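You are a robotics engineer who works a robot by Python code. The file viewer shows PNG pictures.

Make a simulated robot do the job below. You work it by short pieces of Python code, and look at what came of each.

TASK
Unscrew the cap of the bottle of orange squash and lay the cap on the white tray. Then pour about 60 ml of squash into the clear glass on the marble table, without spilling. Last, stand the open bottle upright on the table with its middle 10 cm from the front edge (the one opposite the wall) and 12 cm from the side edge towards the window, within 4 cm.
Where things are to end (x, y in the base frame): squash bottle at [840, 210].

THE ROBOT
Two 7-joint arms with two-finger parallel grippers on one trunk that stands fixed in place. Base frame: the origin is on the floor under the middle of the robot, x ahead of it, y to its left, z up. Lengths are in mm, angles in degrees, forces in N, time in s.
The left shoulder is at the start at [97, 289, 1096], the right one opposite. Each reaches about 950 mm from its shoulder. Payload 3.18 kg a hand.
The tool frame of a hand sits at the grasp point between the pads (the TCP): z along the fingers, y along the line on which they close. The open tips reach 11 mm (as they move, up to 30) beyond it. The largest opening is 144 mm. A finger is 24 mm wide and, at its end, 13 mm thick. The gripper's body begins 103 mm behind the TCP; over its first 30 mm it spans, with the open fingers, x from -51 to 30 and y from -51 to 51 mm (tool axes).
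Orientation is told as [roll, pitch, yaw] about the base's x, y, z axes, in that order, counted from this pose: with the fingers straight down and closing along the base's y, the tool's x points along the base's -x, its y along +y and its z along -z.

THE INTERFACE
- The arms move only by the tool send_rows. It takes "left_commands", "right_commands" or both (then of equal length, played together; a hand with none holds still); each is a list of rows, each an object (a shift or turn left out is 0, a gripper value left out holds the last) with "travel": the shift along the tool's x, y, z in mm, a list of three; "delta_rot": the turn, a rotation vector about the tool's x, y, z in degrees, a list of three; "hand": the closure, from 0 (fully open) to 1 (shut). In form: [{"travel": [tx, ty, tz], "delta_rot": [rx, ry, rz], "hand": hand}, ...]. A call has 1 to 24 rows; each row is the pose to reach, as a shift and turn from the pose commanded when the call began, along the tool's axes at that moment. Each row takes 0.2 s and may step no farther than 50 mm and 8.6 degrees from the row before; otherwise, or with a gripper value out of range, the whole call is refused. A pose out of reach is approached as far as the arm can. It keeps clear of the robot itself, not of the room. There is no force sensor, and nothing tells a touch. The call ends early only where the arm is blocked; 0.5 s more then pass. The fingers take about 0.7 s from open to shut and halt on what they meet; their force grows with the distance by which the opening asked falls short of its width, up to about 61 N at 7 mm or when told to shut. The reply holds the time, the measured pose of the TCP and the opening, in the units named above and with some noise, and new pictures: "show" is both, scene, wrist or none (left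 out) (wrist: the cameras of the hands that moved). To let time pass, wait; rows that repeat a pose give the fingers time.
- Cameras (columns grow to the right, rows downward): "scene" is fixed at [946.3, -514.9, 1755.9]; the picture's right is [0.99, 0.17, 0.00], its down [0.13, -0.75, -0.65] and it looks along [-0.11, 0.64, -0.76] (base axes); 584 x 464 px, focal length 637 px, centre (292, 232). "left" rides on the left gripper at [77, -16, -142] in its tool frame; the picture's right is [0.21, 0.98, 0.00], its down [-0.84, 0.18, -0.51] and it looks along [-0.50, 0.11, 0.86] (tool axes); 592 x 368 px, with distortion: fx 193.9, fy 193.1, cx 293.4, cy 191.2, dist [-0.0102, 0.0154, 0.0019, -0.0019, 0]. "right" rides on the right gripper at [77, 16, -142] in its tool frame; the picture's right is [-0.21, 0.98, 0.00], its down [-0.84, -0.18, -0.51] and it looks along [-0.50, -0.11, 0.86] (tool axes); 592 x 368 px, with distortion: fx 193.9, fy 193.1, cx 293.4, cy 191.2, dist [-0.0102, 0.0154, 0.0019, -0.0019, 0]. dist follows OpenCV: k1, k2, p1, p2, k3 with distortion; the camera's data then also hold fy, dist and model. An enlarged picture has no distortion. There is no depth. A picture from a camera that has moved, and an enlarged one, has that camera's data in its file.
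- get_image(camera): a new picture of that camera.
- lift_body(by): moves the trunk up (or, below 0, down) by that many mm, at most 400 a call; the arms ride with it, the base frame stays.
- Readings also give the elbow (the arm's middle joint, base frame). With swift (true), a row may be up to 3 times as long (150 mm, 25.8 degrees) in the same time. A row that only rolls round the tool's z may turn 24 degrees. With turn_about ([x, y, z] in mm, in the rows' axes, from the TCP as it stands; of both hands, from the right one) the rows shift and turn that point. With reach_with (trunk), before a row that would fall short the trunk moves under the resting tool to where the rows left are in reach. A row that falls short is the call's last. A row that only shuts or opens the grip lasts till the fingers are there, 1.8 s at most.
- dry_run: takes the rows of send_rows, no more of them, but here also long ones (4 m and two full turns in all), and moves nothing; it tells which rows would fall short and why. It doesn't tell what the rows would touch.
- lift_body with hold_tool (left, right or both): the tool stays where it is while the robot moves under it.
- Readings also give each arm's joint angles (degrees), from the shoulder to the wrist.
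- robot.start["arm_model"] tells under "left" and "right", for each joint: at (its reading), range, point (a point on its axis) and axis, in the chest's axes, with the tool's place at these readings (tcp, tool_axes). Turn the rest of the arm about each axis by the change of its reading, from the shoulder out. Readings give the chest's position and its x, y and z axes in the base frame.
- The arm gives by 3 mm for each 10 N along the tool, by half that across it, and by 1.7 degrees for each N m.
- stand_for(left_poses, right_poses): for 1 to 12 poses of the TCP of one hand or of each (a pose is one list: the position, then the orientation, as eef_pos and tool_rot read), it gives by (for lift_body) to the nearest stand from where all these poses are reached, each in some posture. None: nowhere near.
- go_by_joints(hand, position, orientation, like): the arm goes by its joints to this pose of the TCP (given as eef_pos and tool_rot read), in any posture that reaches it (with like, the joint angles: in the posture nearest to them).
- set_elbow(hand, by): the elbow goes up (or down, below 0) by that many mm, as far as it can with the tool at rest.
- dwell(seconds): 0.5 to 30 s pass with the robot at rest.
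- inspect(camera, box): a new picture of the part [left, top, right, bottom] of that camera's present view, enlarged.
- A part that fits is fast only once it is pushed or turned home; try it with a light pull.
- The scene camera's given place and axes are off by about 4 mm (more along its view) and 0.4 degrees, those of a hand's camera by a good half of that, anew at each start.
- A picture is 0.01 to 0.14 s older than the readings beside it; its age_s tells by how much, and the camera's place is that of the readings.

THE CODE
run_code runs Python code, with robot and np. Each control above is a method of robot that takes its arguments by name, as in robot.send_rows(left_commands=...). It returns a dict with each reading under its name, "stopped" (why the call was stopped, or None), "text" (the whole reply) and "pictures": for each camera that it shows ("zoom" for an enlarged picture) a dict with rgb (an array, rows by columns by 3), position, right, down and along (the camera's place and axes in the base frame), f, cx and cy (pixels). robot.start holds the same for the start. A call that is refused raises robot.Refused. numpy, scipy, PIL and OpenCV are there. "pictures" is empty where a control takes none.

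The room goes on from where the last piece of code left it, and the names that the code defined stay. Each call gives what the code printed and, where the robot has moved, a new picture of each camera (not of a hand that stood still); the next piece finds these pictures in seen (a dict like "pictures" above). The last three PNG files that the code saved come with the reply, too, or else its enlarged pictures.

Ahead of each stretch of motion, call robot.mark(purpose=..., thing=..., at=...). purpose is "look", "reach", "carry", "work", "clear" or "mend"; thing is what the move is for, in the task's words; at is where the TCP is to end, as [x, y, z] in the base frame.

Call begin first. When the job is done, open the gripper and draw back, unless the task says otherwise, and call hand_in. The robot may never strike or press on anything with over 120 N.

Request:
begin()

```text
The code runs in /workdir/runs/start0.
time: 0.0
left_eef_pos: [345.0, 413.6, 862.8]
left_tool_rot: [-0.1, 0.0, 0.1]
left_gripper_width: 144.0
left_joint angles: [29.9, 101.8, -18.0, 143.8, 125.3, -96.4, 79.0]
left_elbow: [109.3, 646.2, 1166.5]
right_eef_pos: [543.6, -40.2, 918.3]
right_tool_rot: [-0.1, -0.1, 0.0]
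right_gripper_width: 143.5
right_joint angles: [117.6, 16.5, -96.6, 95.8, -109.1, 104.4, -134.8]
right_elbow: [445.0, -362.8, 1180.4]
trunk travel left (down, up): [-179.0, 190.0]
chest position: [76.5, 0.4, 1101.0]
chest axes: [[0.9742, 0.0004, -0.2256], [-0.0004, 1.0, 0.0], [0.2256, 0.0001, 0.9742]]
at 0 s; pictures: scene, right, left
```

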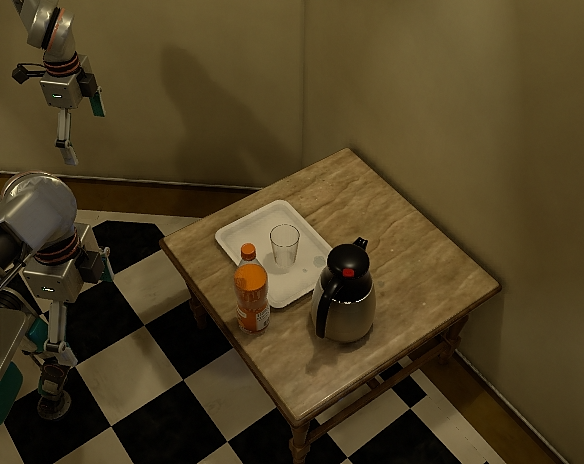

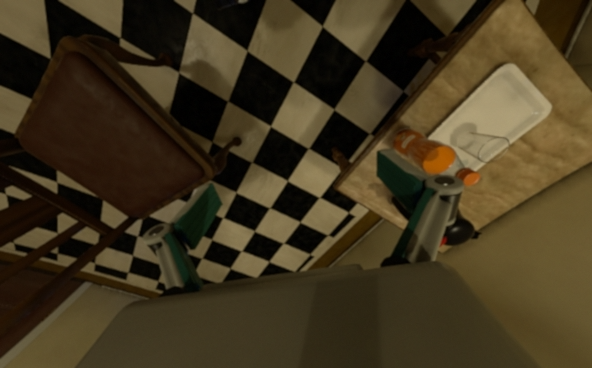

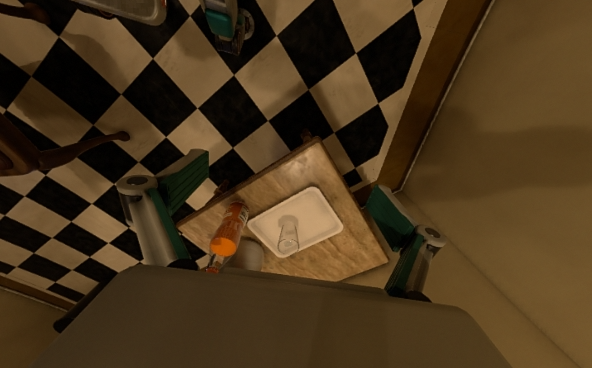

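```python
import json, pickle
from PIL import Image
print(robot.start.keys())
print(robot.start['text'])
print(json.dumps(robot.start['arm_model'], indent=0, default=lambda o: o.tolist()))
for k,v in robot.start['pictures'].items():
    print(k, {a:b for a,b in v.items() if a!='rgb'})
z1=robot.inspect(camera='scene', box=[200,180,400,360])
z2=robot.inspect(camera='scene', box=[205,230,305,340])
print(z1['text'])
print({a:b for a,b in z1['pictures']['zoom'].items() if a!='rgb'}, z1['pictures']['zoom']['rgb'].shape)
```

```text
dict_keys(['stopped', 'text', 'time', 'left_eef_pos', 'left_tool_rot', 'left_gripper_width', 'left_joint angles', 'left_elbow', 'right_eef_pos', 'right_tool_rot', 'right_gripper_width', 'right_joint angles', 'right_elbow', 'trunk travel left (down, up)', 'chest position', 'chest axes', 'pictures', 'arm_model'])
time: 0.0
left_eef_pos: [345.0, 413.6, 862.8]
left_tool_rot: [-0.1, 0.0, 0.1]
left_gripper_width: 144.0
left_joint angles: [29.9, 101.8, -18.0, 143.8, 125.3, -96.4, 79.0]
left_elbow: [109.3, 646.2, 1166.5]
right_eef_pos: [543.6, -40.2, 918.3]
right_tool_rot: [-0.1, -0.1, 0.0]
right_gripper_width: 143.5
right_joint angles: [117.6, 16.5, -96.6, 95.8, -109.1, 104.4, -134.8]
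right_elbow: [445.0, -362.8, 1180.4]
trunk travel left (down, up): [-179.0, 190.0]
chest position: [76.5, 0.4, 1101.0]
chest axes: [[0.9742, 0.0004, -0.2256], [-0.0004, 1.0, 0.0], [0.2256, 0.0001, 0.9742]]
{
"left": {
"at": [
29.91,
101.85,
-18.02,
143.8,
125.33,
-96.39,
79.02
],
"range": [
[
-66.0,
170.0
],
[
-23.0,
147.0
],
[
-147.0,
147.0
],
[
2.0,
144.0
],
[
-164.0,
164.0
],
[
-164.0,
164.0
],
[
-172.0,
172.0
]
],
"point": [
[
20.0,
215.6,
0.0
],
[
20.0,
288.6,
0.0
],
[
8.8,
395.5,
19.4
],
[
13.3,
646.8,
71.4
],
[
106.8,
585.6,
78.0
],
[
257.2,
413.7,
73.8
],
[
269.7,
413.7,
20.2
]
],
"axis": [
[
0.0,
-1.0,
0.0
],
[
0.8668,
0.0,
0.4987
],
[
0.1024,
-0.9787,
-0.1779
],
[
0.196,
0.1952,
-0.961
],
[
-0.6585,
0.7523,
0.0185
],
[
-0.9408,
-0.166,
0.2955
],
[
-0.2257,
0.0001,
0.9742
]
],
"slides": [
false,
false,
false,
false,
false,
false,
false
],
"tcp": [
313.9,
413.7,
-170.7
],
"tool_axes": [
[
-0.9742,
-0.0012,
-0.2257
],
[
-0.0012,
1.0,
-0.0004
],
[
0.2257,
-0.0001,
-0.9742
]
]
},
"right": {
"at": [
117.63,
16.52,
-96.56,
95.77,
-109.09,
104.43,
-134.85
],
"range": [
[
-66.0,
170.0
],
[
-23.0,
147.0
],
[
-147.0,
147.0
],
[
2.0,
144.0
],
[
-164.0,
164.0
],
[
-164.0,
164.0
],
[
-172.0,
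172.0
]
],
"point": [
[
20.0,
-215.6,
0.0
],
[
20.0,
-288.6,
0.0
],
[
112.8,
-319.6,
48.6
],
[
338.7,
-362.3,
162.8
],
[
389.3,
-263.2,
175.1
],
[
438.8,
-40.2,
171.7
],
[
451.1,
-40.2,
118.1
]
],
"axis": [
[
0.0,
-1.0,
0.0
],
[
0.4637,
0.0,
-0.886
],
[
0.8494,
-0.2844,
0.4446
],
[
-0.4319,
0.1095,
0.8952
],
[
0.2164,
0.9762,
-0.015
],
[
-0.4859,
0.6105,
-0.6255
],
[
0.225,
0.0,
-0.9744
]
],
"slides": [
false,
false,
false,
false,
false,
false,
false
],
"tcp": [
495.2,
-40.2,
-72.9
],
"tool_axes": [
[
-0.9744,
-0.0003,
-0.225
],
[
-0.0003,
1.0,
0.0
],
[
0.225,
0.0,
-0.9744
]
]
}
}
scene {'position': array([ 946.3, -514.9, 1755.9]), 'right': array([0.9851, 0.172 , 0.    ]), 'down': array([ 0.1313, -0.7516, -0.6464]), 'along': array([-0.1112,  0.6368, -0.763 ]), 'f': 637.4, 'cx': 292.0, 'cy': 232.0, 'age_s': 0.075}
right {'position': array([ 466.7,  -25.2, 1059. ]), 'right': array([ 0.2098,  0.9777, -0.0018]), 'down': array([ 0.8425, -0.1798,  0.5079]), 'along': array([ 0.4963, -0.108 , -0.8615]), 'f': 193.9, 'cx': 293.4, 'cy': 191.2, 'fy': 193.1, 'dist': array([-0.0102,  0.0154,  0.0019, -0.0019,  0.    ]), 'model': 'radial', 'age_s': 0.03}
left {'position': array([ 265.9,  398.1, 1003.9]), 'right': array([-2.090e-01,  9.779e-01, -4.000e-04]), 'down': array([0.8429, 0.1803, 0.5069]), 'along': array([ 0.4958,  0.1056, -0.862 ]), 'f': 193.9, 'cx': 293.4, 'cy': 191.2, 'fy': 193.1, 'dist': array([-0.0102,  0.0154,  0.0019, -0.0019,  0.    ]), 'model': 'radial', 'age_s': 0.032}
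2.58 times; it has an f, cx and cy of its own
{'position': array([ 946.3, -514.9, 1755.9]), 'right': array([0.9851, 0.172 , 0.    ]), 'down': array([ 0.1313, -0.7516, -0.6464]), 'along': array([-0.1112,  0.6368, -0.763 ]), 'f': 1643.1, 'cx': 271.4, 'cy': 134.0, 'age_s': 0.075} (464, 584, 3)
at 0 s; pictures: 002_zoom.png, 003_zoom.png
```

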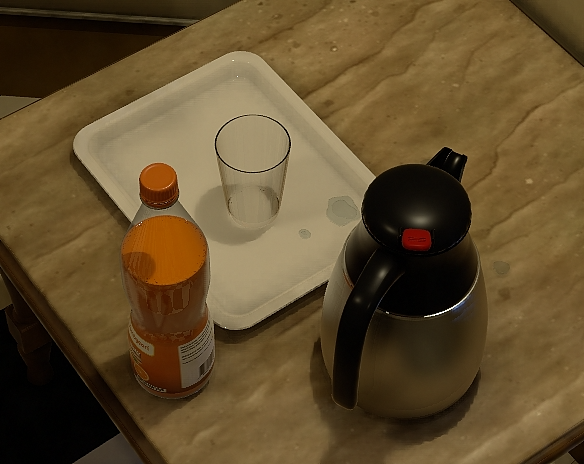

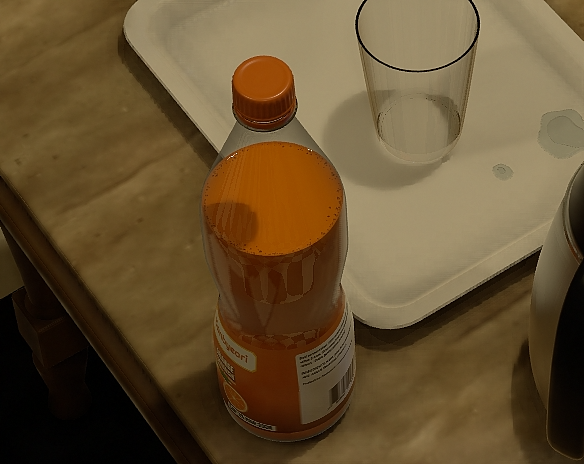

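```python
import cv2, os
def save(p,name,scale=1):
    im=Image.fromarray(p['rgb'])
    if scale!=1: im=im.resize((int(im.width*scale),int(im.height*scale)),Image.BICUBIC)
    im.save(name)
zl=robot.inspect(camera='left', box=[170,130,400,300])['pictures']['zoom']
zr=robot.inspect(camera='right', box=[330,0,592,260])['pictures']['zoom']
zs=robot.inspect(camera='scene', box=[150,130,510,440])['pictures']['zoom']
for z in (zl,zr,zs): print({a:b for a,b in z.items() if a!='rgb'}, z['rgb'].shape)
save(zl,'zl.png',2);save(zr,'zr.png',2);save(zs,'zs.png',2)
print(os.getcwd(), os.listdir('.'))
```

```text
{'position': array([ 265.9,  398.1, 1003.9]), 'right': array([-2.090e-01,  9.779e-01, -4.000e-04]), 'down': array([0.8429, 0.1803, 0.5069]), 'along': array([ 0.4958,  0.1056, -0.862 ]), 'f': 423.2, 'cx': 313.3, 'cy': 135.0, 'age_s': 0.032} (373, 592, 3)
{'position': array([ 466.7,  -25.2, 1059. ]), 'right': array([ 0.2098,  0.9777, -0.0018]), 'down': array([ 0.8425, -0.1798,  0.5079]), 'along': array([ 0.4963, -0.108 , -0.8615]), 'f': 277.0, 'cx': 155.5, 'cy': 274.4, 'age_s': 0.03} (373, 592, 3)
{'position': array([ 946.3, -514.9, 1755.9]), 'right': array([0.9851, 0.172 , 0.    ]), 'down': array([ 0.1313, -0.7516, -0.6464]), 'along': array([-0.1112,  0.6368, -0.763 ]), 'f': 954.1, 'cx': 235.1, 'cy': 152.7, 'age_s': 0.075} (464, 584, 3)
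/workdir/runs/start0 ['now.json', '.link', '.new', '.mark', '.shown', 'printed.txt', 'zr.png', 'pics', 'zl.png', 'zs.png']
at 0 s; pictures: zl.png, zr.png, zs.png
```

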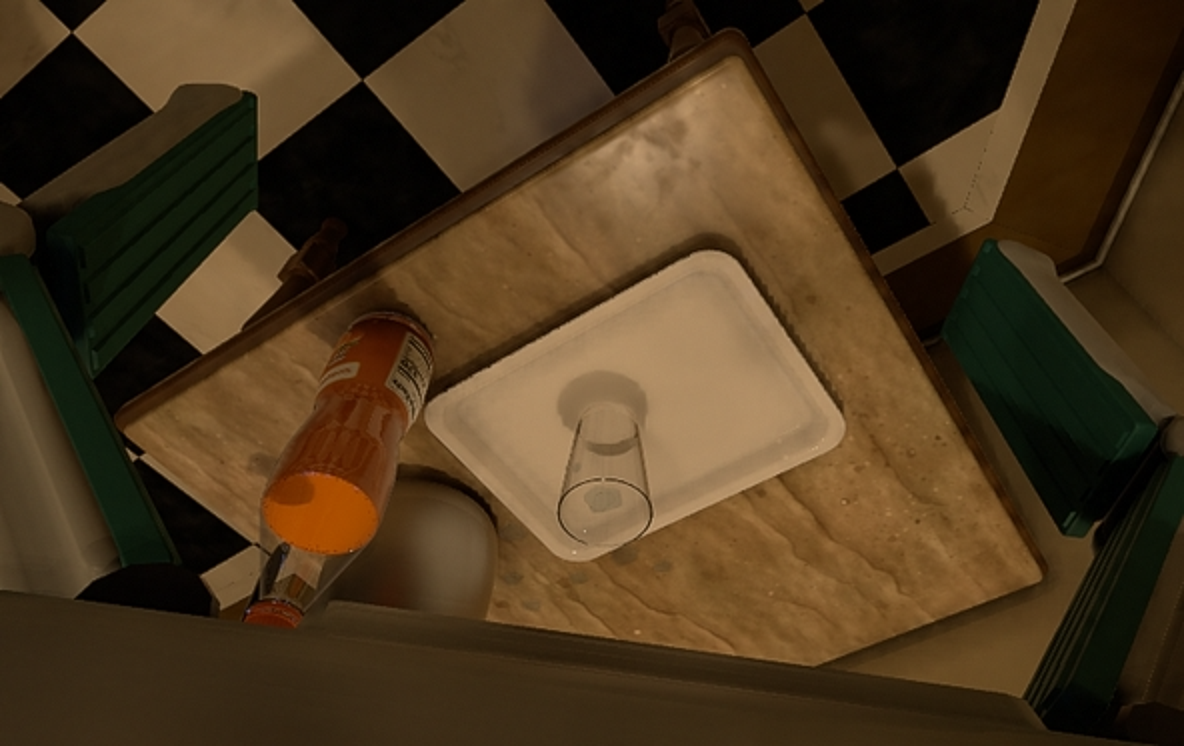

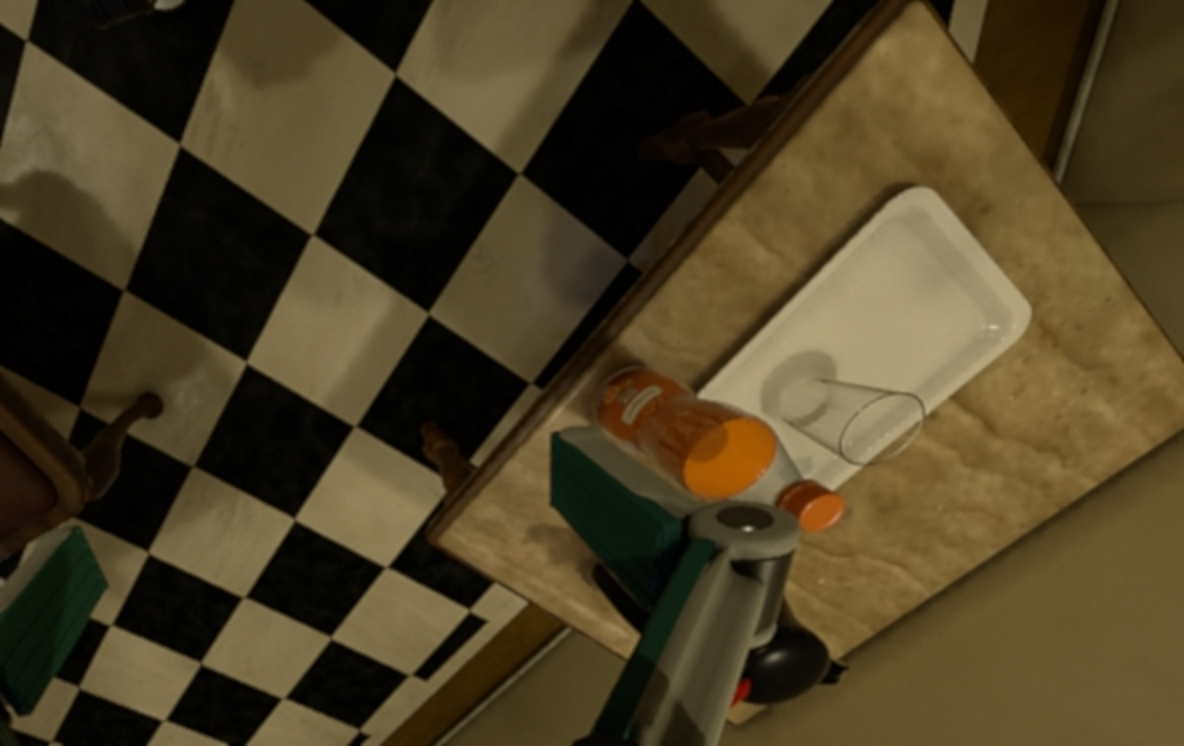

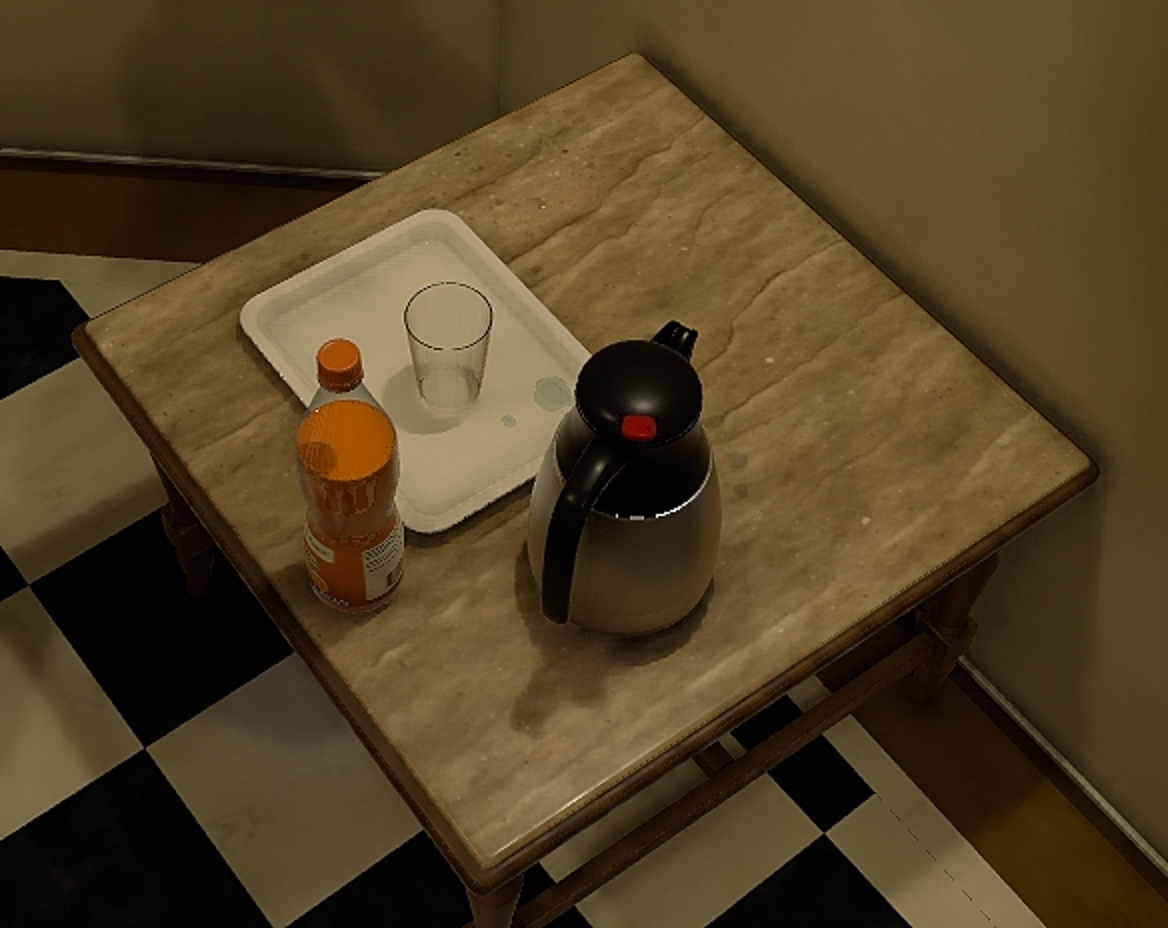

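```python
def ray(p,u,v):
    if 'dist' in p and p.get('dist') is not None:
        K=np.array([[p['f'],0,p['cx']],[0,p['fy'],p['cy']],[0,0,1]])
        xy=cv2.undistortPoints(np.array([[[u,v]]],float),K,np.array(p['dist'],float))[0,0]
        x,y=xy
    else:
        x=(u-p['cx'])/p['f']; y=(v-p['cy'])/p['f']
    d=p['right']*x+p['down']*y+p['along']
    return np.array(p['position'],float), d/np.linalg.norm(d)
def proj(p,P):
    P=np.atleast_2d(P)-p['position']
    x=P@p['right'];y=P@p['down'];z=P@p['along']
    x=x/z;y=y/z
    if 'dist' in p and p.get('dist') is not None:
        k1,k2,p1,p2,k3=p['dist']; r2=x*x+y*y
        f=1+k1*r2+k2*r2*r2+k3*r2**3
        xd=x*f+2*p1*x*y+p2*(r2+2*x*x); yd=y*f+p1*(r2+2*y*y)+2*p2*x*y
        return np.stack([xd*p['f']+p['cx'],yd*p['fy']+p['cy']],1)
    return np.stack([x*p['f']+p['cx'],y*p['f']+p['cy']],1)
def tri(obs):
    A=np.zeros((3,3));b=np.zeros(3);R=[]
    for p,u,v in obs:
        o,d=ray(p,u,v);M=np.eye(3)-np.outer(d,d);A+=M;b+=M@o;R.append((o,M))
    X=np.linalg.solve(A,b)
    return X.round(1),[round(float(np.linalg.norm(M@(X-o))),1) for o,M in R]
def onz(p,u,v,z):
    o,d=ray(p,u,v);return o+d*(z-o[2])/d[2]
h=lambda p,u,v:(p,u/2-0.25,v/2-0.25)
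print('A',tri([h(zs,88,325),h(zl,735,55)]))
print('B',tri([h(zs,487,868),h(zl,120,428),h(zr,437,540)]))
print('C',tri([h(zs,637,55),h(zl,1045,578)]))
print('D',tri([h(zs,1091,463),h(zr,735,722)]))
print('rim',tri([h(zs,448,316),h(zl,605,512),h(zr,882,428)]))
print('cap',tri([h(zs,339,354),h(zr,820,511)]))
print('liquid',tri([h(zs,347,440),h(zl,321,513),h(zr,729,458)]))
print('tray c1',tri([h(zs,240,315),h(zl,722,251),h(zr,918,186)]))
print('tray c2',tri([h(zs,437,210),h(zl,845,432),h(zr,1031,315)]))
print('tray c3',tri([h(zs,428,532),h(zl,426,414)]))
print('red',tri([h(zs,638,427),h(zr,738,690)]))
print('spout',tri([h(zs,680,326),h(zr,846,670)]))
```

```text
A (array([415.2, 507. , 430.4]), [2.9, 2.9])
B (array([854.4,  62.3, 425.1]), [5.0, 2.0, 3.0])
C (array([862.7, 956.9, 425.5]), [0.7, 0.7])
D (array([1305.7,  511.6,  419. ]), [5.3, 5.3])
rim (array([752. , 484.9, 534.3]), [4.3, 0.8, 3.6])
cap (array([711.9, 290.8, 712.1]), [4.7, 4.7])
liquid (array([711.7, 290.8, 611.4]), [4.3, 0.5, 3.8])
tray c1 (array([554.9, 531.9, 445. ]), [1.7, 1.3, 2.3])
tray c2 (array([703.9, 684.2, 445.8]), [3.9, 1.4, 4.1])
tray c3 (array([761.8, 330.6, 447.2]), [2.2, 2.2])
red (array([924.3, 292.2, 675.8]), [3.6, 3.6])
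spout (array([944.2, 408.6, 653.4]), [3.3, 3.3])
at 0 s; pictures: none, as the robot has not moved
```

```python
from scipy.spatial.transform import Rotation as Rot
R0=np.diag([-1.,1,-1])
def rpy2R(rpy): return Rot.from_euler('xyz',rpy,degrees=True).as_matrix()@R0
def R2rpy(R): return Rot.from_matrix(R@R0.T).as_euler('xyz',degrees=True)
def side(yaw,pitch=0,camup=True):
    # fingers point along yaw, pitched down by pitch; tool x up if camup
    a=np.radians(yaw);b=np.radians(pitch)
    z=np.array([np.cos(a)*np.cos(b),np.sin(a)*np.cos(b),-np.sin(b)])
    x=np.array([np.cos(a)*np.sin(b),np.sin(a)*np.sin(b),np.cos(b)])
    if not camup: x=-x
    return np.stack([x,np.cross(z,x),z],1)
def pose(p,R): return [float(v) for v in list(p)+list(R2rpy(R))]
print(rpy2R([0,0,0]))
def sf(**k):
    try:
        r=robot.stand_for(**k); return r['text']
    except Exception as e: return 'ERR '+str(e)
print(sf(right_poses=[pose([712,291,540],side(45,5))]))
print(sf(right_poses=[pose([712,291,700],rpy2R([0,0,0]))]))
print(sf(left_poses=[pose([712,291,700],rpy2R([0,0,0]))]))
print(sf(left_poses=[pose([650,540,445],rpy2R([0,0,0]))]))
print(sf(right_poses=[pose([700,430,445],side(50,45))]))
print(sf(right_poses=[pose([840,210,540],side(40,5))]))
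print(sf(left_poses=[pose([840,210,540],side(0,5))]))
for x in range(700,1300,50):
    print(x, sf(left_poses=[pose([x,289,800],side(0,0))]), sf(left_poses=[pose([x,289,550],side(0,0))]))
```

```text
[[-1.  0.  0.]
 [ 0.  1.  0.]
 [ 0.  0. -1.]]
by: None
by: None
by: -100.0
by: -100.0
by: None
by: None
by: -100.0
code4:27: UserWarning: Gimbal lock detected. Setting third angle to zero since it is not possible to uniquely determine all angles.
  print(x, sf(left_poses=[pose([x,289,800],side(0,0))]), sf(left_poses=[pose([x,289,550],side(0,0))]))
700 by: 0.0 by: -100.0
750 by: 0.0 by: -100.0
800 by: 0.0 by: -100.0
850 by: -100.0 by: -100.0
900 by: -100.0 by: -100.0
950 by: -100.0 by: None
1000 by: -100.0 by: None
1050 by: -100.0 by: None
1100 by: None by: None
1150 by: None by: None
1200 by: None by: None
1250 by: None by: None
at 0 s; pictures: scene
```

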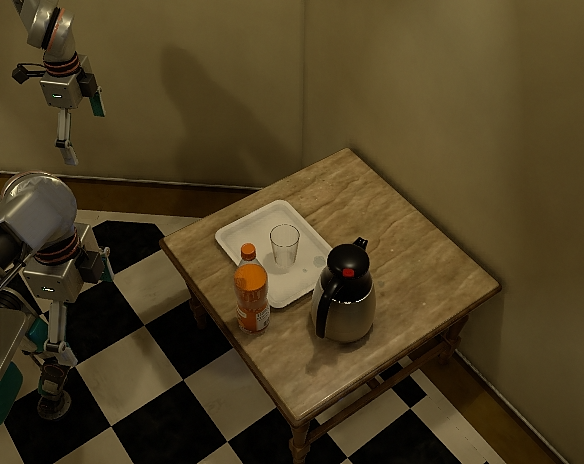

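```python
import warnings; warnings.filterwarnings('ignore')
AM=robot.start['arm_model']
def fk_chest(arm,q,full=False):
    m=AM[arm];R=np.eye(3);t=np.zeros(3);pts=[];axs=[]
    for i in range(7):
        a=np.array(m['axis'][i]);a=a/np.linalg.norm(a);p=np.array(m['point'][i])
        pts.append(R@p+t);axs.append(R@a)
        Ri=Rot.from_rotvec(a*np.radians(q[i]-m['at'][i])).as_matrix()
        t=R@(p-Ri@p)+t;R=R@Ri
    P=R@np.array(m['tcp'])+t;Rt=R@np.array(m['tool_axes']).T
    if full: return P,Rt,np.array(pts),np.array(axs)
    return P,Rt
def fk(arm,q,chest,full=False):
    c,C=chest
    r=fk_chest(arm,q,full)
    if full: return c+C@r[0],C@r[1],c+r[2]@C.T,r[3]@C.T
    return c+C@r[0],C@r[1]
def chest_of(r): return np.array(r['chest position'],float),np.array(r['chest axes'],float).T
ch0=chest_of(robot.start)
for arm in ('left','right'):
    P,R,pts,axs=fk(arm,robot.start[arm+'_joint angles'],ch0,True)
    print(P.round(1),R.round(3),pts.round(0))
    print(np.linalg.norm(pts[3]-pts[1]),np.linalg.norm(pts[5]-pts[3]),np.linalg.norm(pts[5]-P))
    for e in (2,10,20,30,40):
        q=list(robot.start[arm+'_joint angles']);q[3]=e
        _,_,pts,_=fk(arm,q,ch0,True);print(e,np.linalg.norm(pts[5]-pts[1]))
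def row_from(P0,Rc,P,R,hand=None):
    d={'travel':[float(v) for v in Rc.T@(np.array(P)-P0)],'delta_rot':[float(v) for v in Rot.from_matrix(Rc.T@R).as_rotvec(degrees=True)]}
    if hand is not None: d['hand']=float(hand)
    return d
Pr=np.array(robot.start['right_eef_pos']);Rr=rpy2R(robot.start['right_tool_rot'])
for cu in (True,False):
  for pit in (5,25,45):
    print(cu,pit,robot.dry_run(right_commands=[row_from(Pr,Rr,[712,291,560],side(45,pit,cu))])['text'])
```

```text
[343.8 414.1 863.8] [[-1.    -0.001  0.001]
 [-0.001  1.    -0.   ]
 [-0.001 -0.    -1.   ]] [[  96.  216. 1096.]
 [  96.  289. 1096.]
 [  89.  396. 1118.]
 [ 105.  647. 1167.]
 [ 198.  586. 1153.]
 [ 344.  414. 1115.]
 [ 344.  414. 1060.]]
365.30858202258855 337.3797468140203 250.98343270893287
2 700.8875939172287
10 702.6924914180224
20 700.1423762124358
30 692.2720856102632
40 679.1418079117383
[542.3 -39.6 917.7] [[-1.    -0.001 -0.001]
 [-0.001  1.    -0.001]
 [ 0.001 -0.    -1.   ]] [[  96. -215. 1096.]
 [  96. -288. 1096.]
 [ 198. -319. 1123.]
 [ 443. -362. 1183.]
 [ 495. -262. 1183.]
 [ 543.  -39. 1169.]
 [ 542.  -39. 1114.]]
365.37587068508594 337.4136541003849 251.0132728012086
2 700.9676669449466
10 702.780255418834
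20 700.2395556936906
30 692.3783936221052
40 679.2568611745824
True 5 right hand would fall short: row 1 (row 1: the arm would meet the robot's body; short by 116.0 mm and 33.0 degrees; no clear posture reaches the last pose from here; with reach_with the robot looks for a place from which the rows are in reach)
True 25 right hand would fall short: row 1 (row 1: the arm would meet the robot's body; short by 80.0 mm and 22.0 degrees; the last pose is in reach with the trunk moved by -150.0 mm; with reach_with the robot looks for a place from which the rows are in reach)
True 45 right hand would fall short: row 1 (row 1: the arm would meet the robot's body; short by 101.0 mm and 27.0 degrees; no clear posture reaches the last pose from here; with reach_with the robot looks for a place from which the rows are in reach)
False 5 right hand would fall short: row 1 (row 1: joint 5 at its end (1 is at the shoulder); short by 229.0 mm and 41.0 degrees; no clear posture reaches the last pose from here; with reach_with the robot looks for a place from which the rows are in reach)
False 25 right hand would fall short: row 1 (row 1: the arm would meet the robot's body; short by 118.0 mm and 18.0 degrees; the last pose is in reach with the trunk moved by -150.0 mm; with reach_with the robot looks for a place from which the rows are in reach)
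False 45 right hand would fall short: row 1 (row 1: the arm would meet the robot's body; short by 112.0 mm and 13.0 degrees; no clear posture reaches the last pose from here; with reach_with the robot looks for a place from which the rows are in reach)
at 0 s; pictures: scene
```

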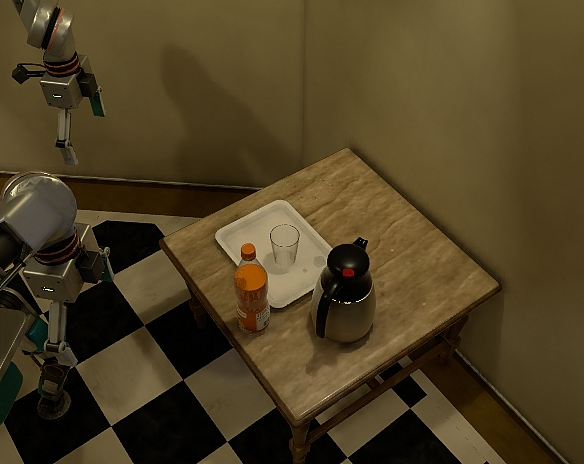

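```python
def insp(cam,box): return robot.inspect(camera=cam,box=[int(b) for b in box])['pictures']['zoom']
def bright(p,g=0.7):
    return (255*(p['rgb']/255.)**g).astype(np.uint8)
def show(p,name,scale=2,curves=(),g=0.75,grid=False,pts=()):
    im=cv2.resize(bright(p,g),None,fx=scale,fy=scale,interpolation=cv2.INTER_CUBIC)
    im=np.ascontiguousarray(im)
    cols=[(0,255,0),(0,255,255),(255,0,255),(80,80,255),(255,255,0)]
    for i,c in enumerate(curves):
        uv=(proj(p,c)+0.5)*scale-0.5
        for u,v in uv:
            if np.isfinite(u) and abs(u)<5000 and abs(v)<5000: cv2.circle(im,(int(round(u)),int(round(v))),1,cols[i%5],-1)
    if grid:
        for x in range(0,im.shape[1],100): cv2.line(im,(x,0),(x,12),(255,255,255),1);cv2.putText(im,str(x),(x+2,22),0,0.4,(255,255,255))
        for y in range(0,im.shape[0],100): cv2.line(im,(0,y),(12,y),(255,255,255),1);cv2.putText(im,str(y),(14,y+4),0,0.4,(255,255,255))
    Image.fromarray(im).save(name)
def circ(c,r,n=40):
    a=np.linspace(0,2*np.pi,n,endpoint=False);return np.array(c,float)+np.stack([r*np.cos(a),r*np.sin(a),0*a],1)
sb=insp('scene',[195,238,310,338]); sg=insp('scene',[236,208,333,285]); sj=insp('scene',[280,228,400,352])
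show(sb,'a.png',grid=True);show(sg,'b.png',grid=True);show(sj,'c.png',grid=True)
```

```text
at 0 s; pictures: a.png, b.png, c.png
```

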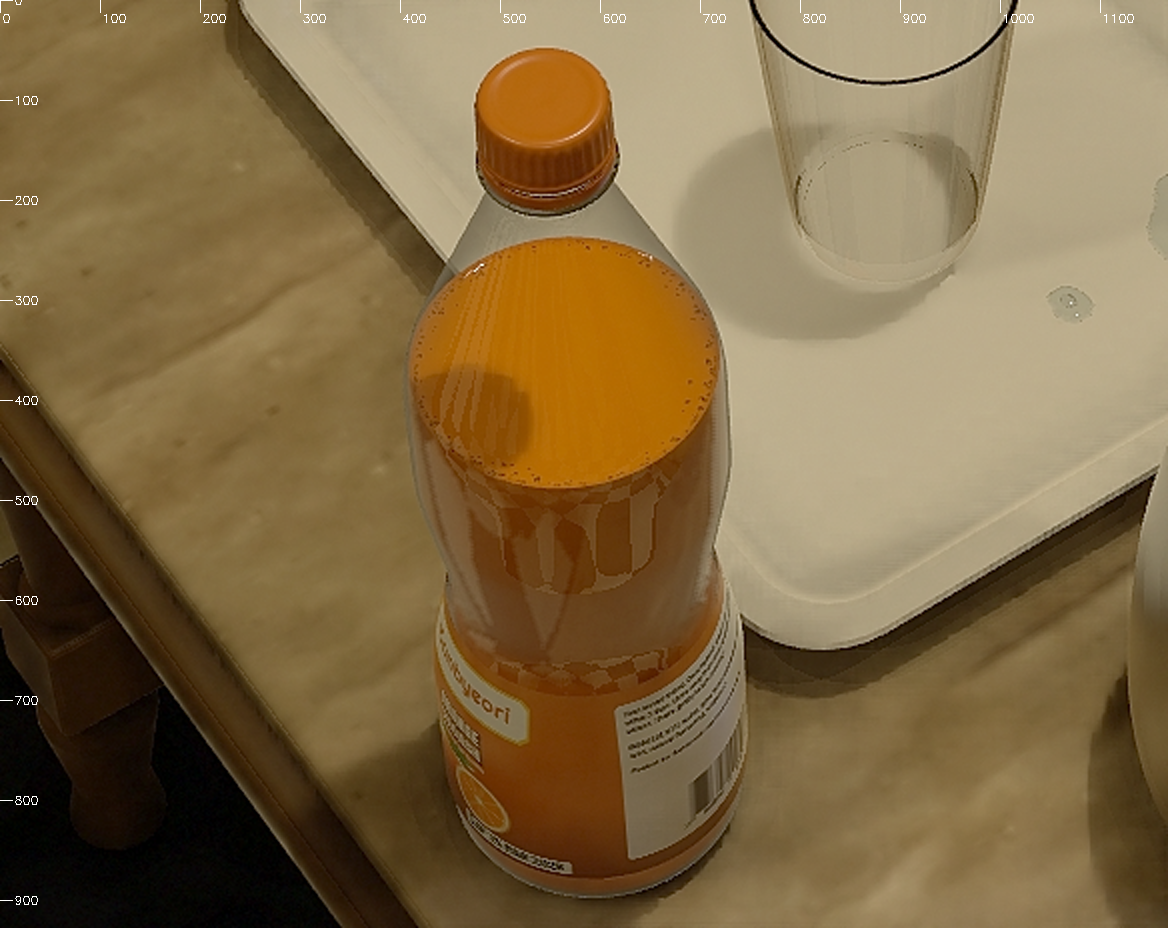

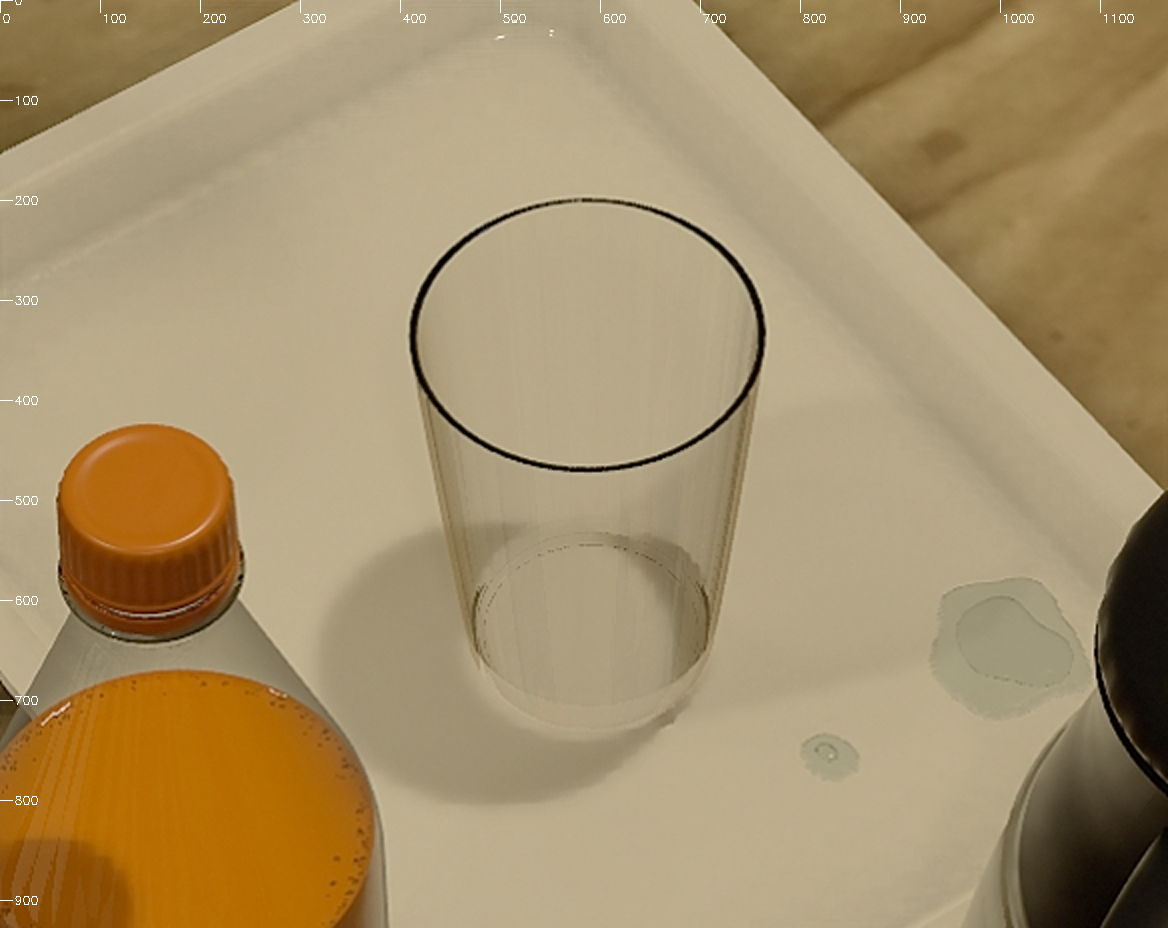

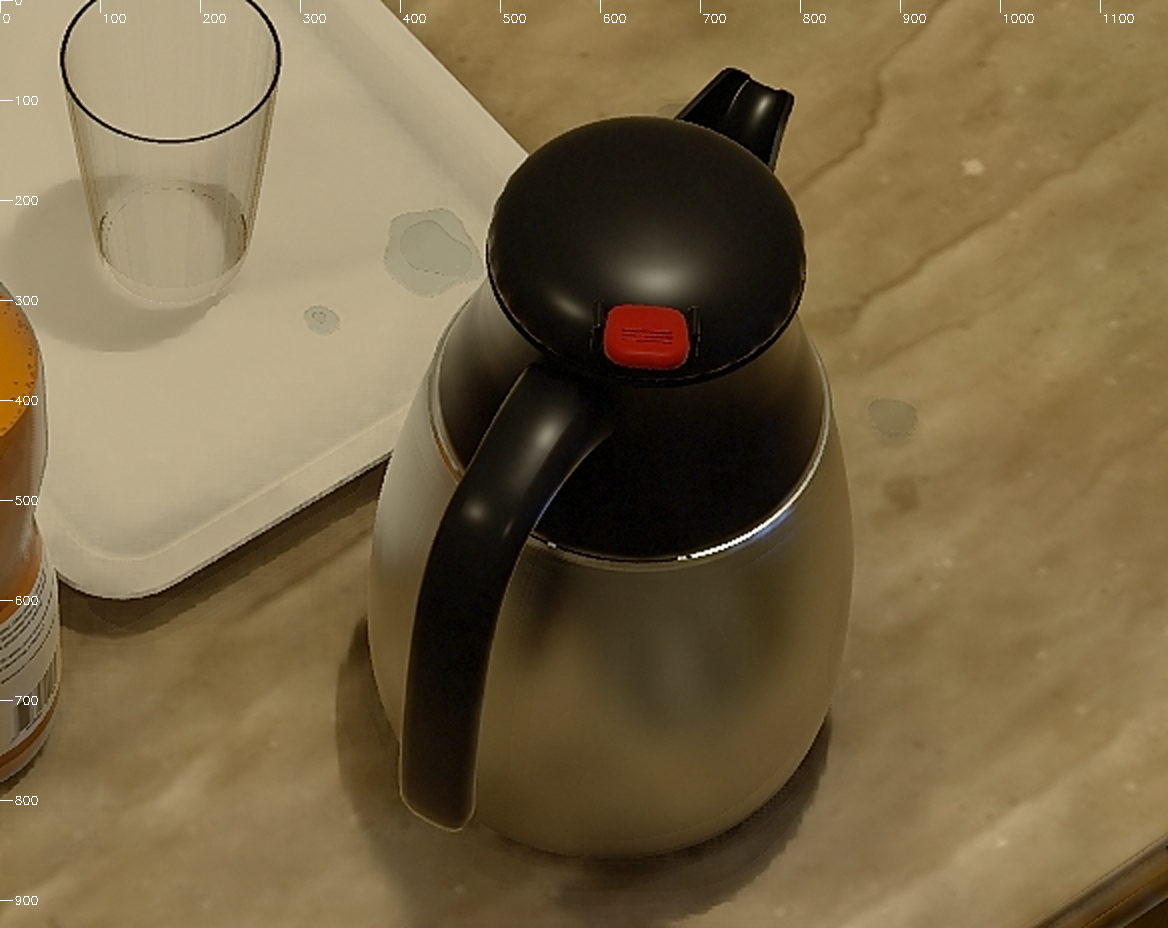

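```python
lb=insp('left',[195,190,315,275]); rb=insp('right',[385,110,520,195])
show(lb,'a.png',grid=True);show(rb,'b.png',grid=True)
S0=robot.start['pictures']
show(S0['scene'],'c.png',grid=True)
```

```text
at 0 s; pictures: a.png, b.png, c.png
```

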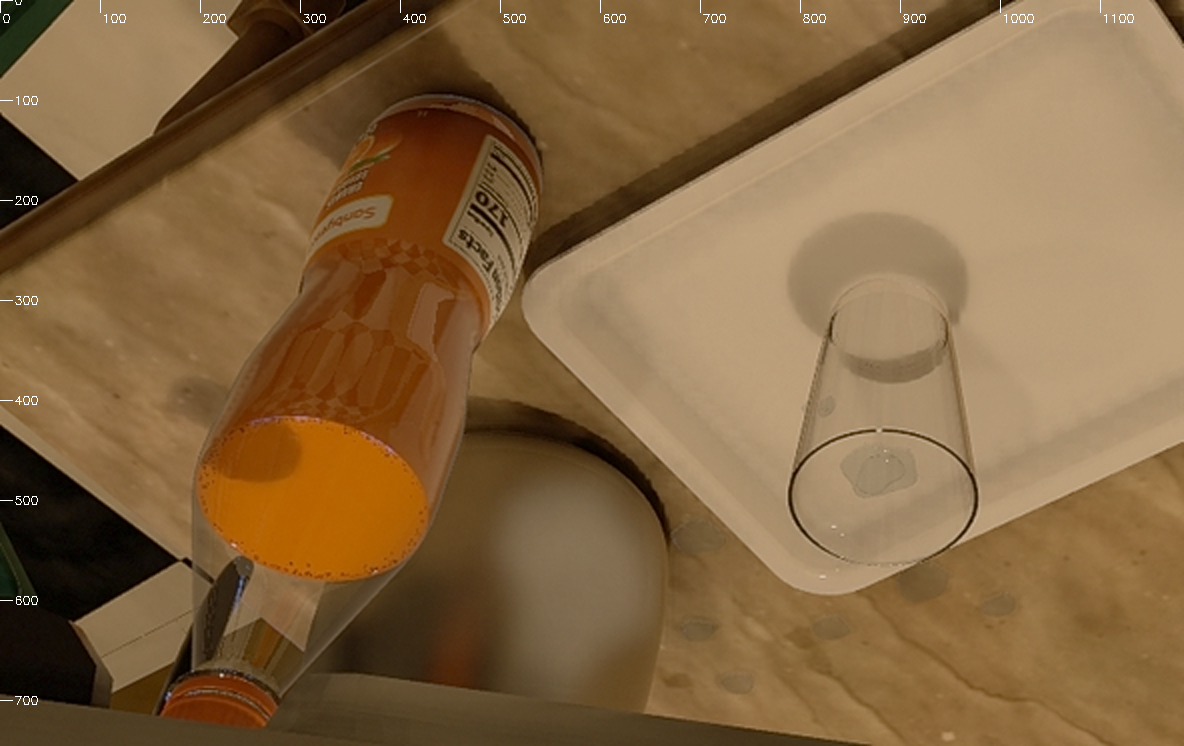

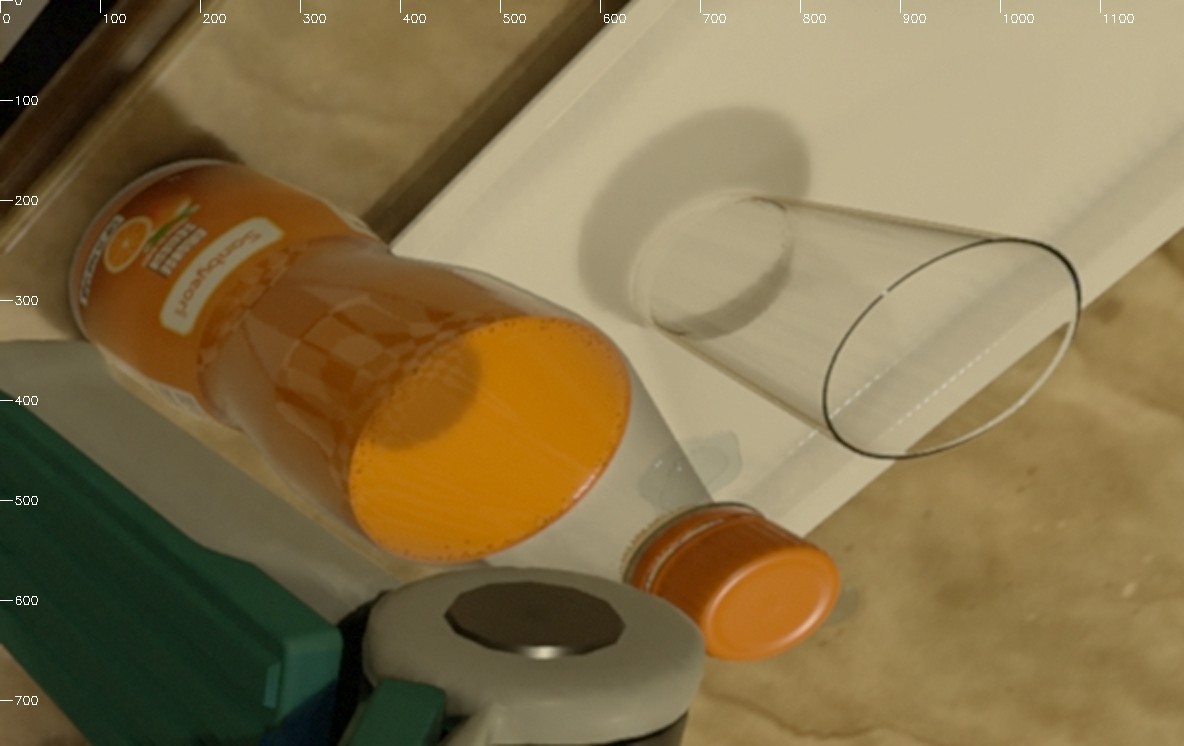

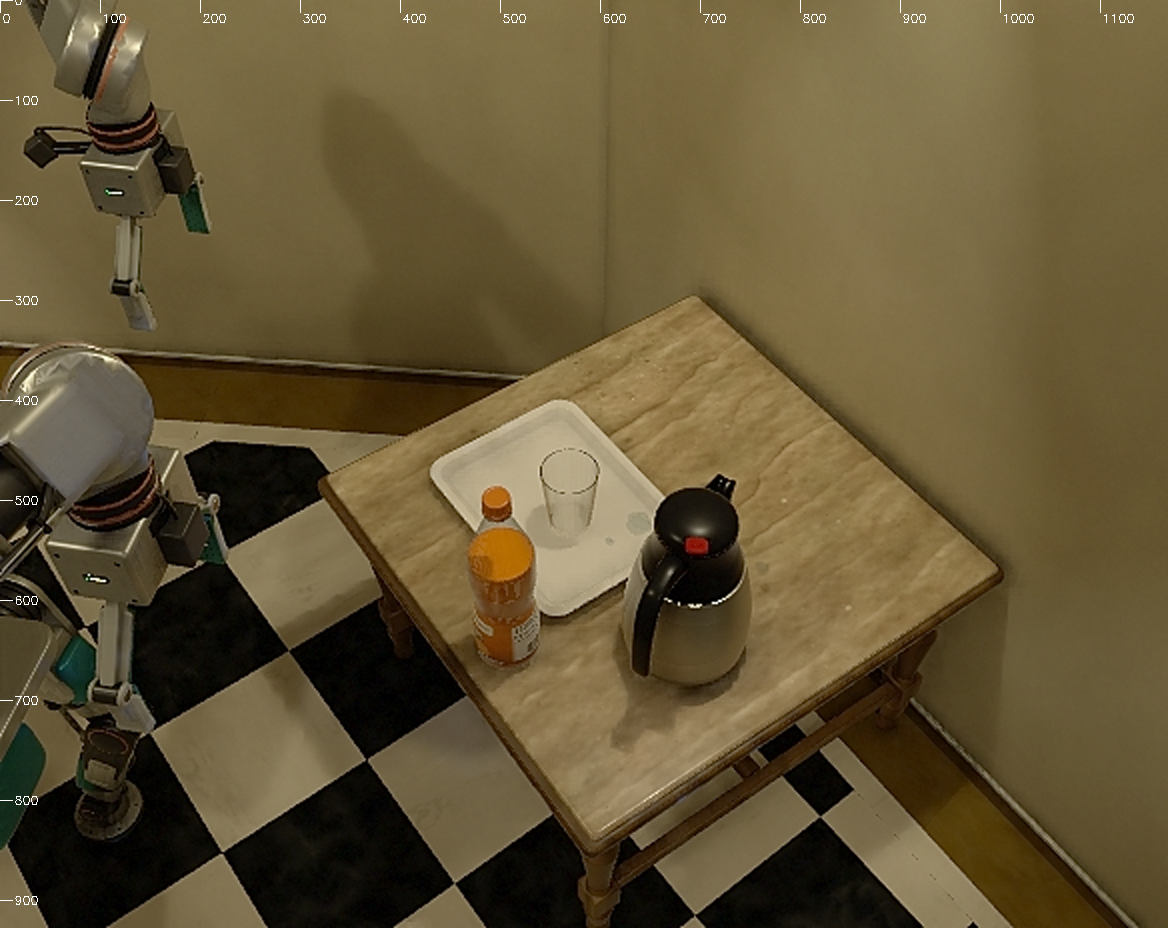

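```python
from scipy import ndimage as ndi
from scipy.optimize import least_squares
def saddles(p,rad=4):
    g=cv2.cvtColor(p['rgb'],cv2.COLOR_RGB2GRAY).astype(np.float32)
    s=2.0
    gxx=ndi.gaussian_filter(g,s,order=(0,2));gyy=ndi.gaussian_filter(g,s,order=(2,0));gxy=ndi.gaussian_filter(g,s,order=(1,1))
    d=gxy**2-gxx*gyy
    m=(d==ndi.maximum_filter(d,9))&(d>2.0)
    out=[]
    for v,u in zip(*np.nonzero(m)):
        if u<8 or v<8 or u>g.shape[1]-9 or v>g.shape[0]-9: continue
        patch=g[v-5:v+6,u-5:u+6]
        c=np.corrcoef(patch.ravel(),patch[::-1,::-1].ravel())[0,1]
        if c<0.7: continue
        gl=(g/255)**2.2*255
        q=cv2.cornerSubPix(gl.astype(np.float32),np.array([[[u,v]]],np.float32),(rad,rad),(-1,-1),(3,40,0.01))[0,0]
        out.append(q)
    return out
FC={}
for k in S0:
    FC[k]=[(u,v,onz(S0[k],u,v,0)) for u,v in saddles(S0[k])]
    print(k,[ (int(u),int(v),int(P[0]),int(P[1])) for u,v,P in FC[k]])
```

```text
scene [(34, 64, -667, 1752), (143, 324, 288, 483), (182, 379, 465, 319), (409, 407, 1145, 345), (110, 425, 302, 142), (226, 441, 642, 155)]
right [(192, 13, 159, -381), (322, 26, 306, 132), (119, 37, 171, -718), (247, 50, 320, -205), (365, 60, 469, 308), (178, 72, 333, -543), (293, 82, 483, -30), (402, 91, 631, 482), (227, 101, 496, -367), (333, 109, 644, 145), (270, 126, 658, -190), (370, 133, 807, 324), (211, 141, 671, -531), (308, 148, 820, -15), (251, 162, 832, -353), (287, 180, 995, -177), (56, 182, 712, -1541), (236, 192, 1007, -516), (319, 197, 1157, -3), (269, 207, 1170, -340), (348, 212, 1318, 171), (222, 217, 1183, -677), (299, 221, 1331, -165), (254, 230, 1344, -502), (57, 233, 1065, -1861), (327, 234, 1493, 9), (137, 235, 1209, -1351), (211, 239, 1356, -836), (12, 242, 1067, -2195), (283, 243, 1506, -326), (241, 250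, 1520, -664), (56, 252, 1226, -2019), (132, 255, 1384, -1510), (201, 258, 1531, -1000), (268, 261, 1681, -489), (94, 263, 1396, -1847), (230, 268, 1693, -822), (127, 272, 1557, -1672), (157, 281, 1720, -1497)]
left [(412, 7, -56, 798), (189, 15, 145, -39), (276, 35, 132, 297), (355, 52, 119, 636), (152, 58, 321, -202), (233, 74, 308, 136), (30, 75, 510, -701), (308, 89, 295, 473), (120, 93, 496, -364), (377, 103, 282, 812), (197, 107, 484, -26), (267, 120, 470, 310), (92, 124, 672, -528), (333, 132, 457, 649), (165, 136, 659, -189), (232, 147, 646, 148), (138, 161, 835, -351), (354, 167, 621, 826), (45, 174, 1024, -851), (24, 195, 1199, -1013), (91, 203, 1186, -677), (70, 221, 1362, -839), (51, 237, 1538, -1002), (108, 242, 1524, -664), (33, 252, 1715, -1165), (89, 256, 1701, -827), (139, 261, 1689, -487), (16, 266, 1889, -1327), (71, 269, 1877, -990), (54, 281, 2053, -1154)]
at 0 s; pictures: none, as the robot has not moved
```

```python
def subpix(p,u,v,rad):
    g=cv2.cvtColor(p['rgb'],cv2.COLOR_RGB2GRAY).astype(np.float32)
    return cv2.cornerSubPix(g,np.array([[[u,v]]],np.float32),(rad,rad),(-1,-1),(3,40,0.01))[0,0]
floor_obs=[]
o0=np.array([484,-27.]);e1=np.array([175,-163.]);e2=np.array([163,175.])
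def gidx(P): return np.linalg.solve(np.stack([e1,e2],1),P[:2]-o0)
for (u,v) in [(143,324),(182,379),(409,407),(110,425),(226,441),(346,457),(76,365)]:
    u0=min(max(u-48,0),584-97);v0=min(max(v-38,0),464-77)
    z=insp('scene',[u0,v0,u0+97,v0+77])
    uv=proj(z,onz(S0['scene'],u+0.5,v+0.5,0))[0]
    q=subpix(z,*uv,14);P=onz(z,*q,0);print(uv.round(1),q,P.round(1),gidx(P).round(2))
    if (u,v) not in [(346,457),(76,365)]: floor_obs.append(('scene',z,q,np.round(gidx(P)),1.5))
for k in ('left','right'):
    for u,v,P in FC[k]:
        if np.hypot(P[0]-500,P[1])<1100:
            floor_obs.append((k,S0[k],np.array([u,v]),np.round(gidx(P)),0.4))
def corr(p,x):
    # x: dpos(3) in camera axes, drot(3, deg) in camera axes
    B=np.stack([p['right'],p['down'],p['along']],1)
    B2=B@Rot.from_rotvec(np.radians(x[3:6])).as_matrix()
    q=dict(p);q['position']=p['position']+B@x[:3];q['right'],q['down'],q['along']=B2.T
    return q
H=lambda L:[(u/2-0.25,v/2-0.25) for u,v in L]
rim_obs=[('scene',sg,H([(412.5,335),(587,200),(763,335),(590,469)])),('left',lb,H([(790,495),(877,430),(977,498),(890,565)])),('right',rb,H([(825,400),(890,457),(1080,298),(1015,239)]))]
liq_obs=[('scene',sb,H([(412,365),(565,237),(719,360),(565,488)])),('left',lb,H([(198,485),(295,416),(429,510),(335,582)])),('right',rb,H([(350,485),(440,561),(630,390),(545,317)]))]
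cap_obs=[('scene',sb,H([(543,98)])),('right',rb,H([(771,605)]))]
drop_obs=[('scene',sg,H([(826,752)])),('left',lb,H([(826,404)]))]
def res(x):
    C={'scene':x[0:6],'left':x[6:12],'right':x[12:18]}
    r=[x[0:3]/np.array([3,3,6]),x[3:6]/0.3,x[6:9]/1.5,x[9:12]/0.2,x[12:15]/1.5,x[15:18]/0.2]
    ox,oy,th,s=x[18:22]
    E1=s*np.array([np.cos(th),np.sin(th)]);E2=s*np.array([-np.sin(th),np.cos(th)])
    for k,p,q,ij,sg_ in floor_obs:
        P=np.r_[np.array([ox,oy])+ij[0]*E1+ij[1]*E2,0]
        r.append((proj(corr(p,C[k]),P)[0]-q)/sg_)
    for obs,c in ((rim_obs,x[22:26]),(liq_obs,x[26:30])):
        for k,p,L in obs:
            pc=corr(p,C[k])
            r.append([(np.linalg.norm(onz(pc,u,v,c[2])[:2]-c[:2])-c[3])/0.5 for u,v in L])
    for k,p,L in cap_obs: r.append((proj(corr(p,C[k]),[x[26],x[27],x[30]])[0]-L[0])/1.5)
    for k,p,L in drop_obs: r.append((proj(corr(p,C[k]),x[31:34])[0]-L[0])/1.5)
    return np.concatenate([np.ravel(a) for a in r])
x0=np.r_[np.zeros(18),484,-27,np.arctan2(-163,175),239,752,485,534,35,712,291,611,37,712,815,480,428]
sol=least_squares(res,x0,loss='soft_l1')
X=sol.x;sd=np.sqrt(np.diag(np.linalg.inv(sol.jac.T@sol.jac)))
np.set_printoptions(suppress=True,precision=2,linewidth=150)
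print(X[:18].reshape(3,6));print(X[18:]);print(sd[18:]);print(np.sqrt(np.mean(res(X)**2)))
CC={'scene':X[0:6],'left':X[6:12],'right':X[12:18]}
```

```text
[292.  231.9] [297.29077 237.48091] [291.  481.7   0. ] [-2.04  1.01]
[292.1 231.9] [296.2582  234.33755] [467.6 318.    0. ] [-1.03  1.01]
[292. 232.] [295.56708 236.94838] [1147.   344.1    0. ] [0.97 3.02]
[292. 232.] [295.09622 236.85178] [304.5 141.5   0. ] [-1.03  0.  ]
[292.1 328.4] [297.36572 330.38058] [644.3 154.5   0. ] [-0.03  1.01]
[292.1 424.7] [298.48947 426.7455 ] [983.8 167.5   0. ] [0.98 2.02]
[292.  231.8] [282.76175 237.2475 ] [128.3 304.8   0. ] [-2.03  0.  ]
[[ 1.17 -0.29  0.45 -0.26 -0.04 -0.01]
 [-1.53  0.49  0.49  0.12 -0.08 -0.04]
 [ 0.59 -0.92 -1.68 -0.13 -0.05 -0.02]]
[483.45 -30.25  -0.75 239.44 754.03 482.51 532.89  36.23 712.98 288.5  611.27  36.79 711.85 808.9  463.07 426.  ]
[2.04 2.12 0.   0.33 1.85 1.96 1.23 0.18 1.63 1.74 1.16 0.19 1.3  2.01 2.51 2.46]
0.418670423622424
at 0 s; pictures: 055_zoom.png, 056_zoom.png, 057_zoom.png
```

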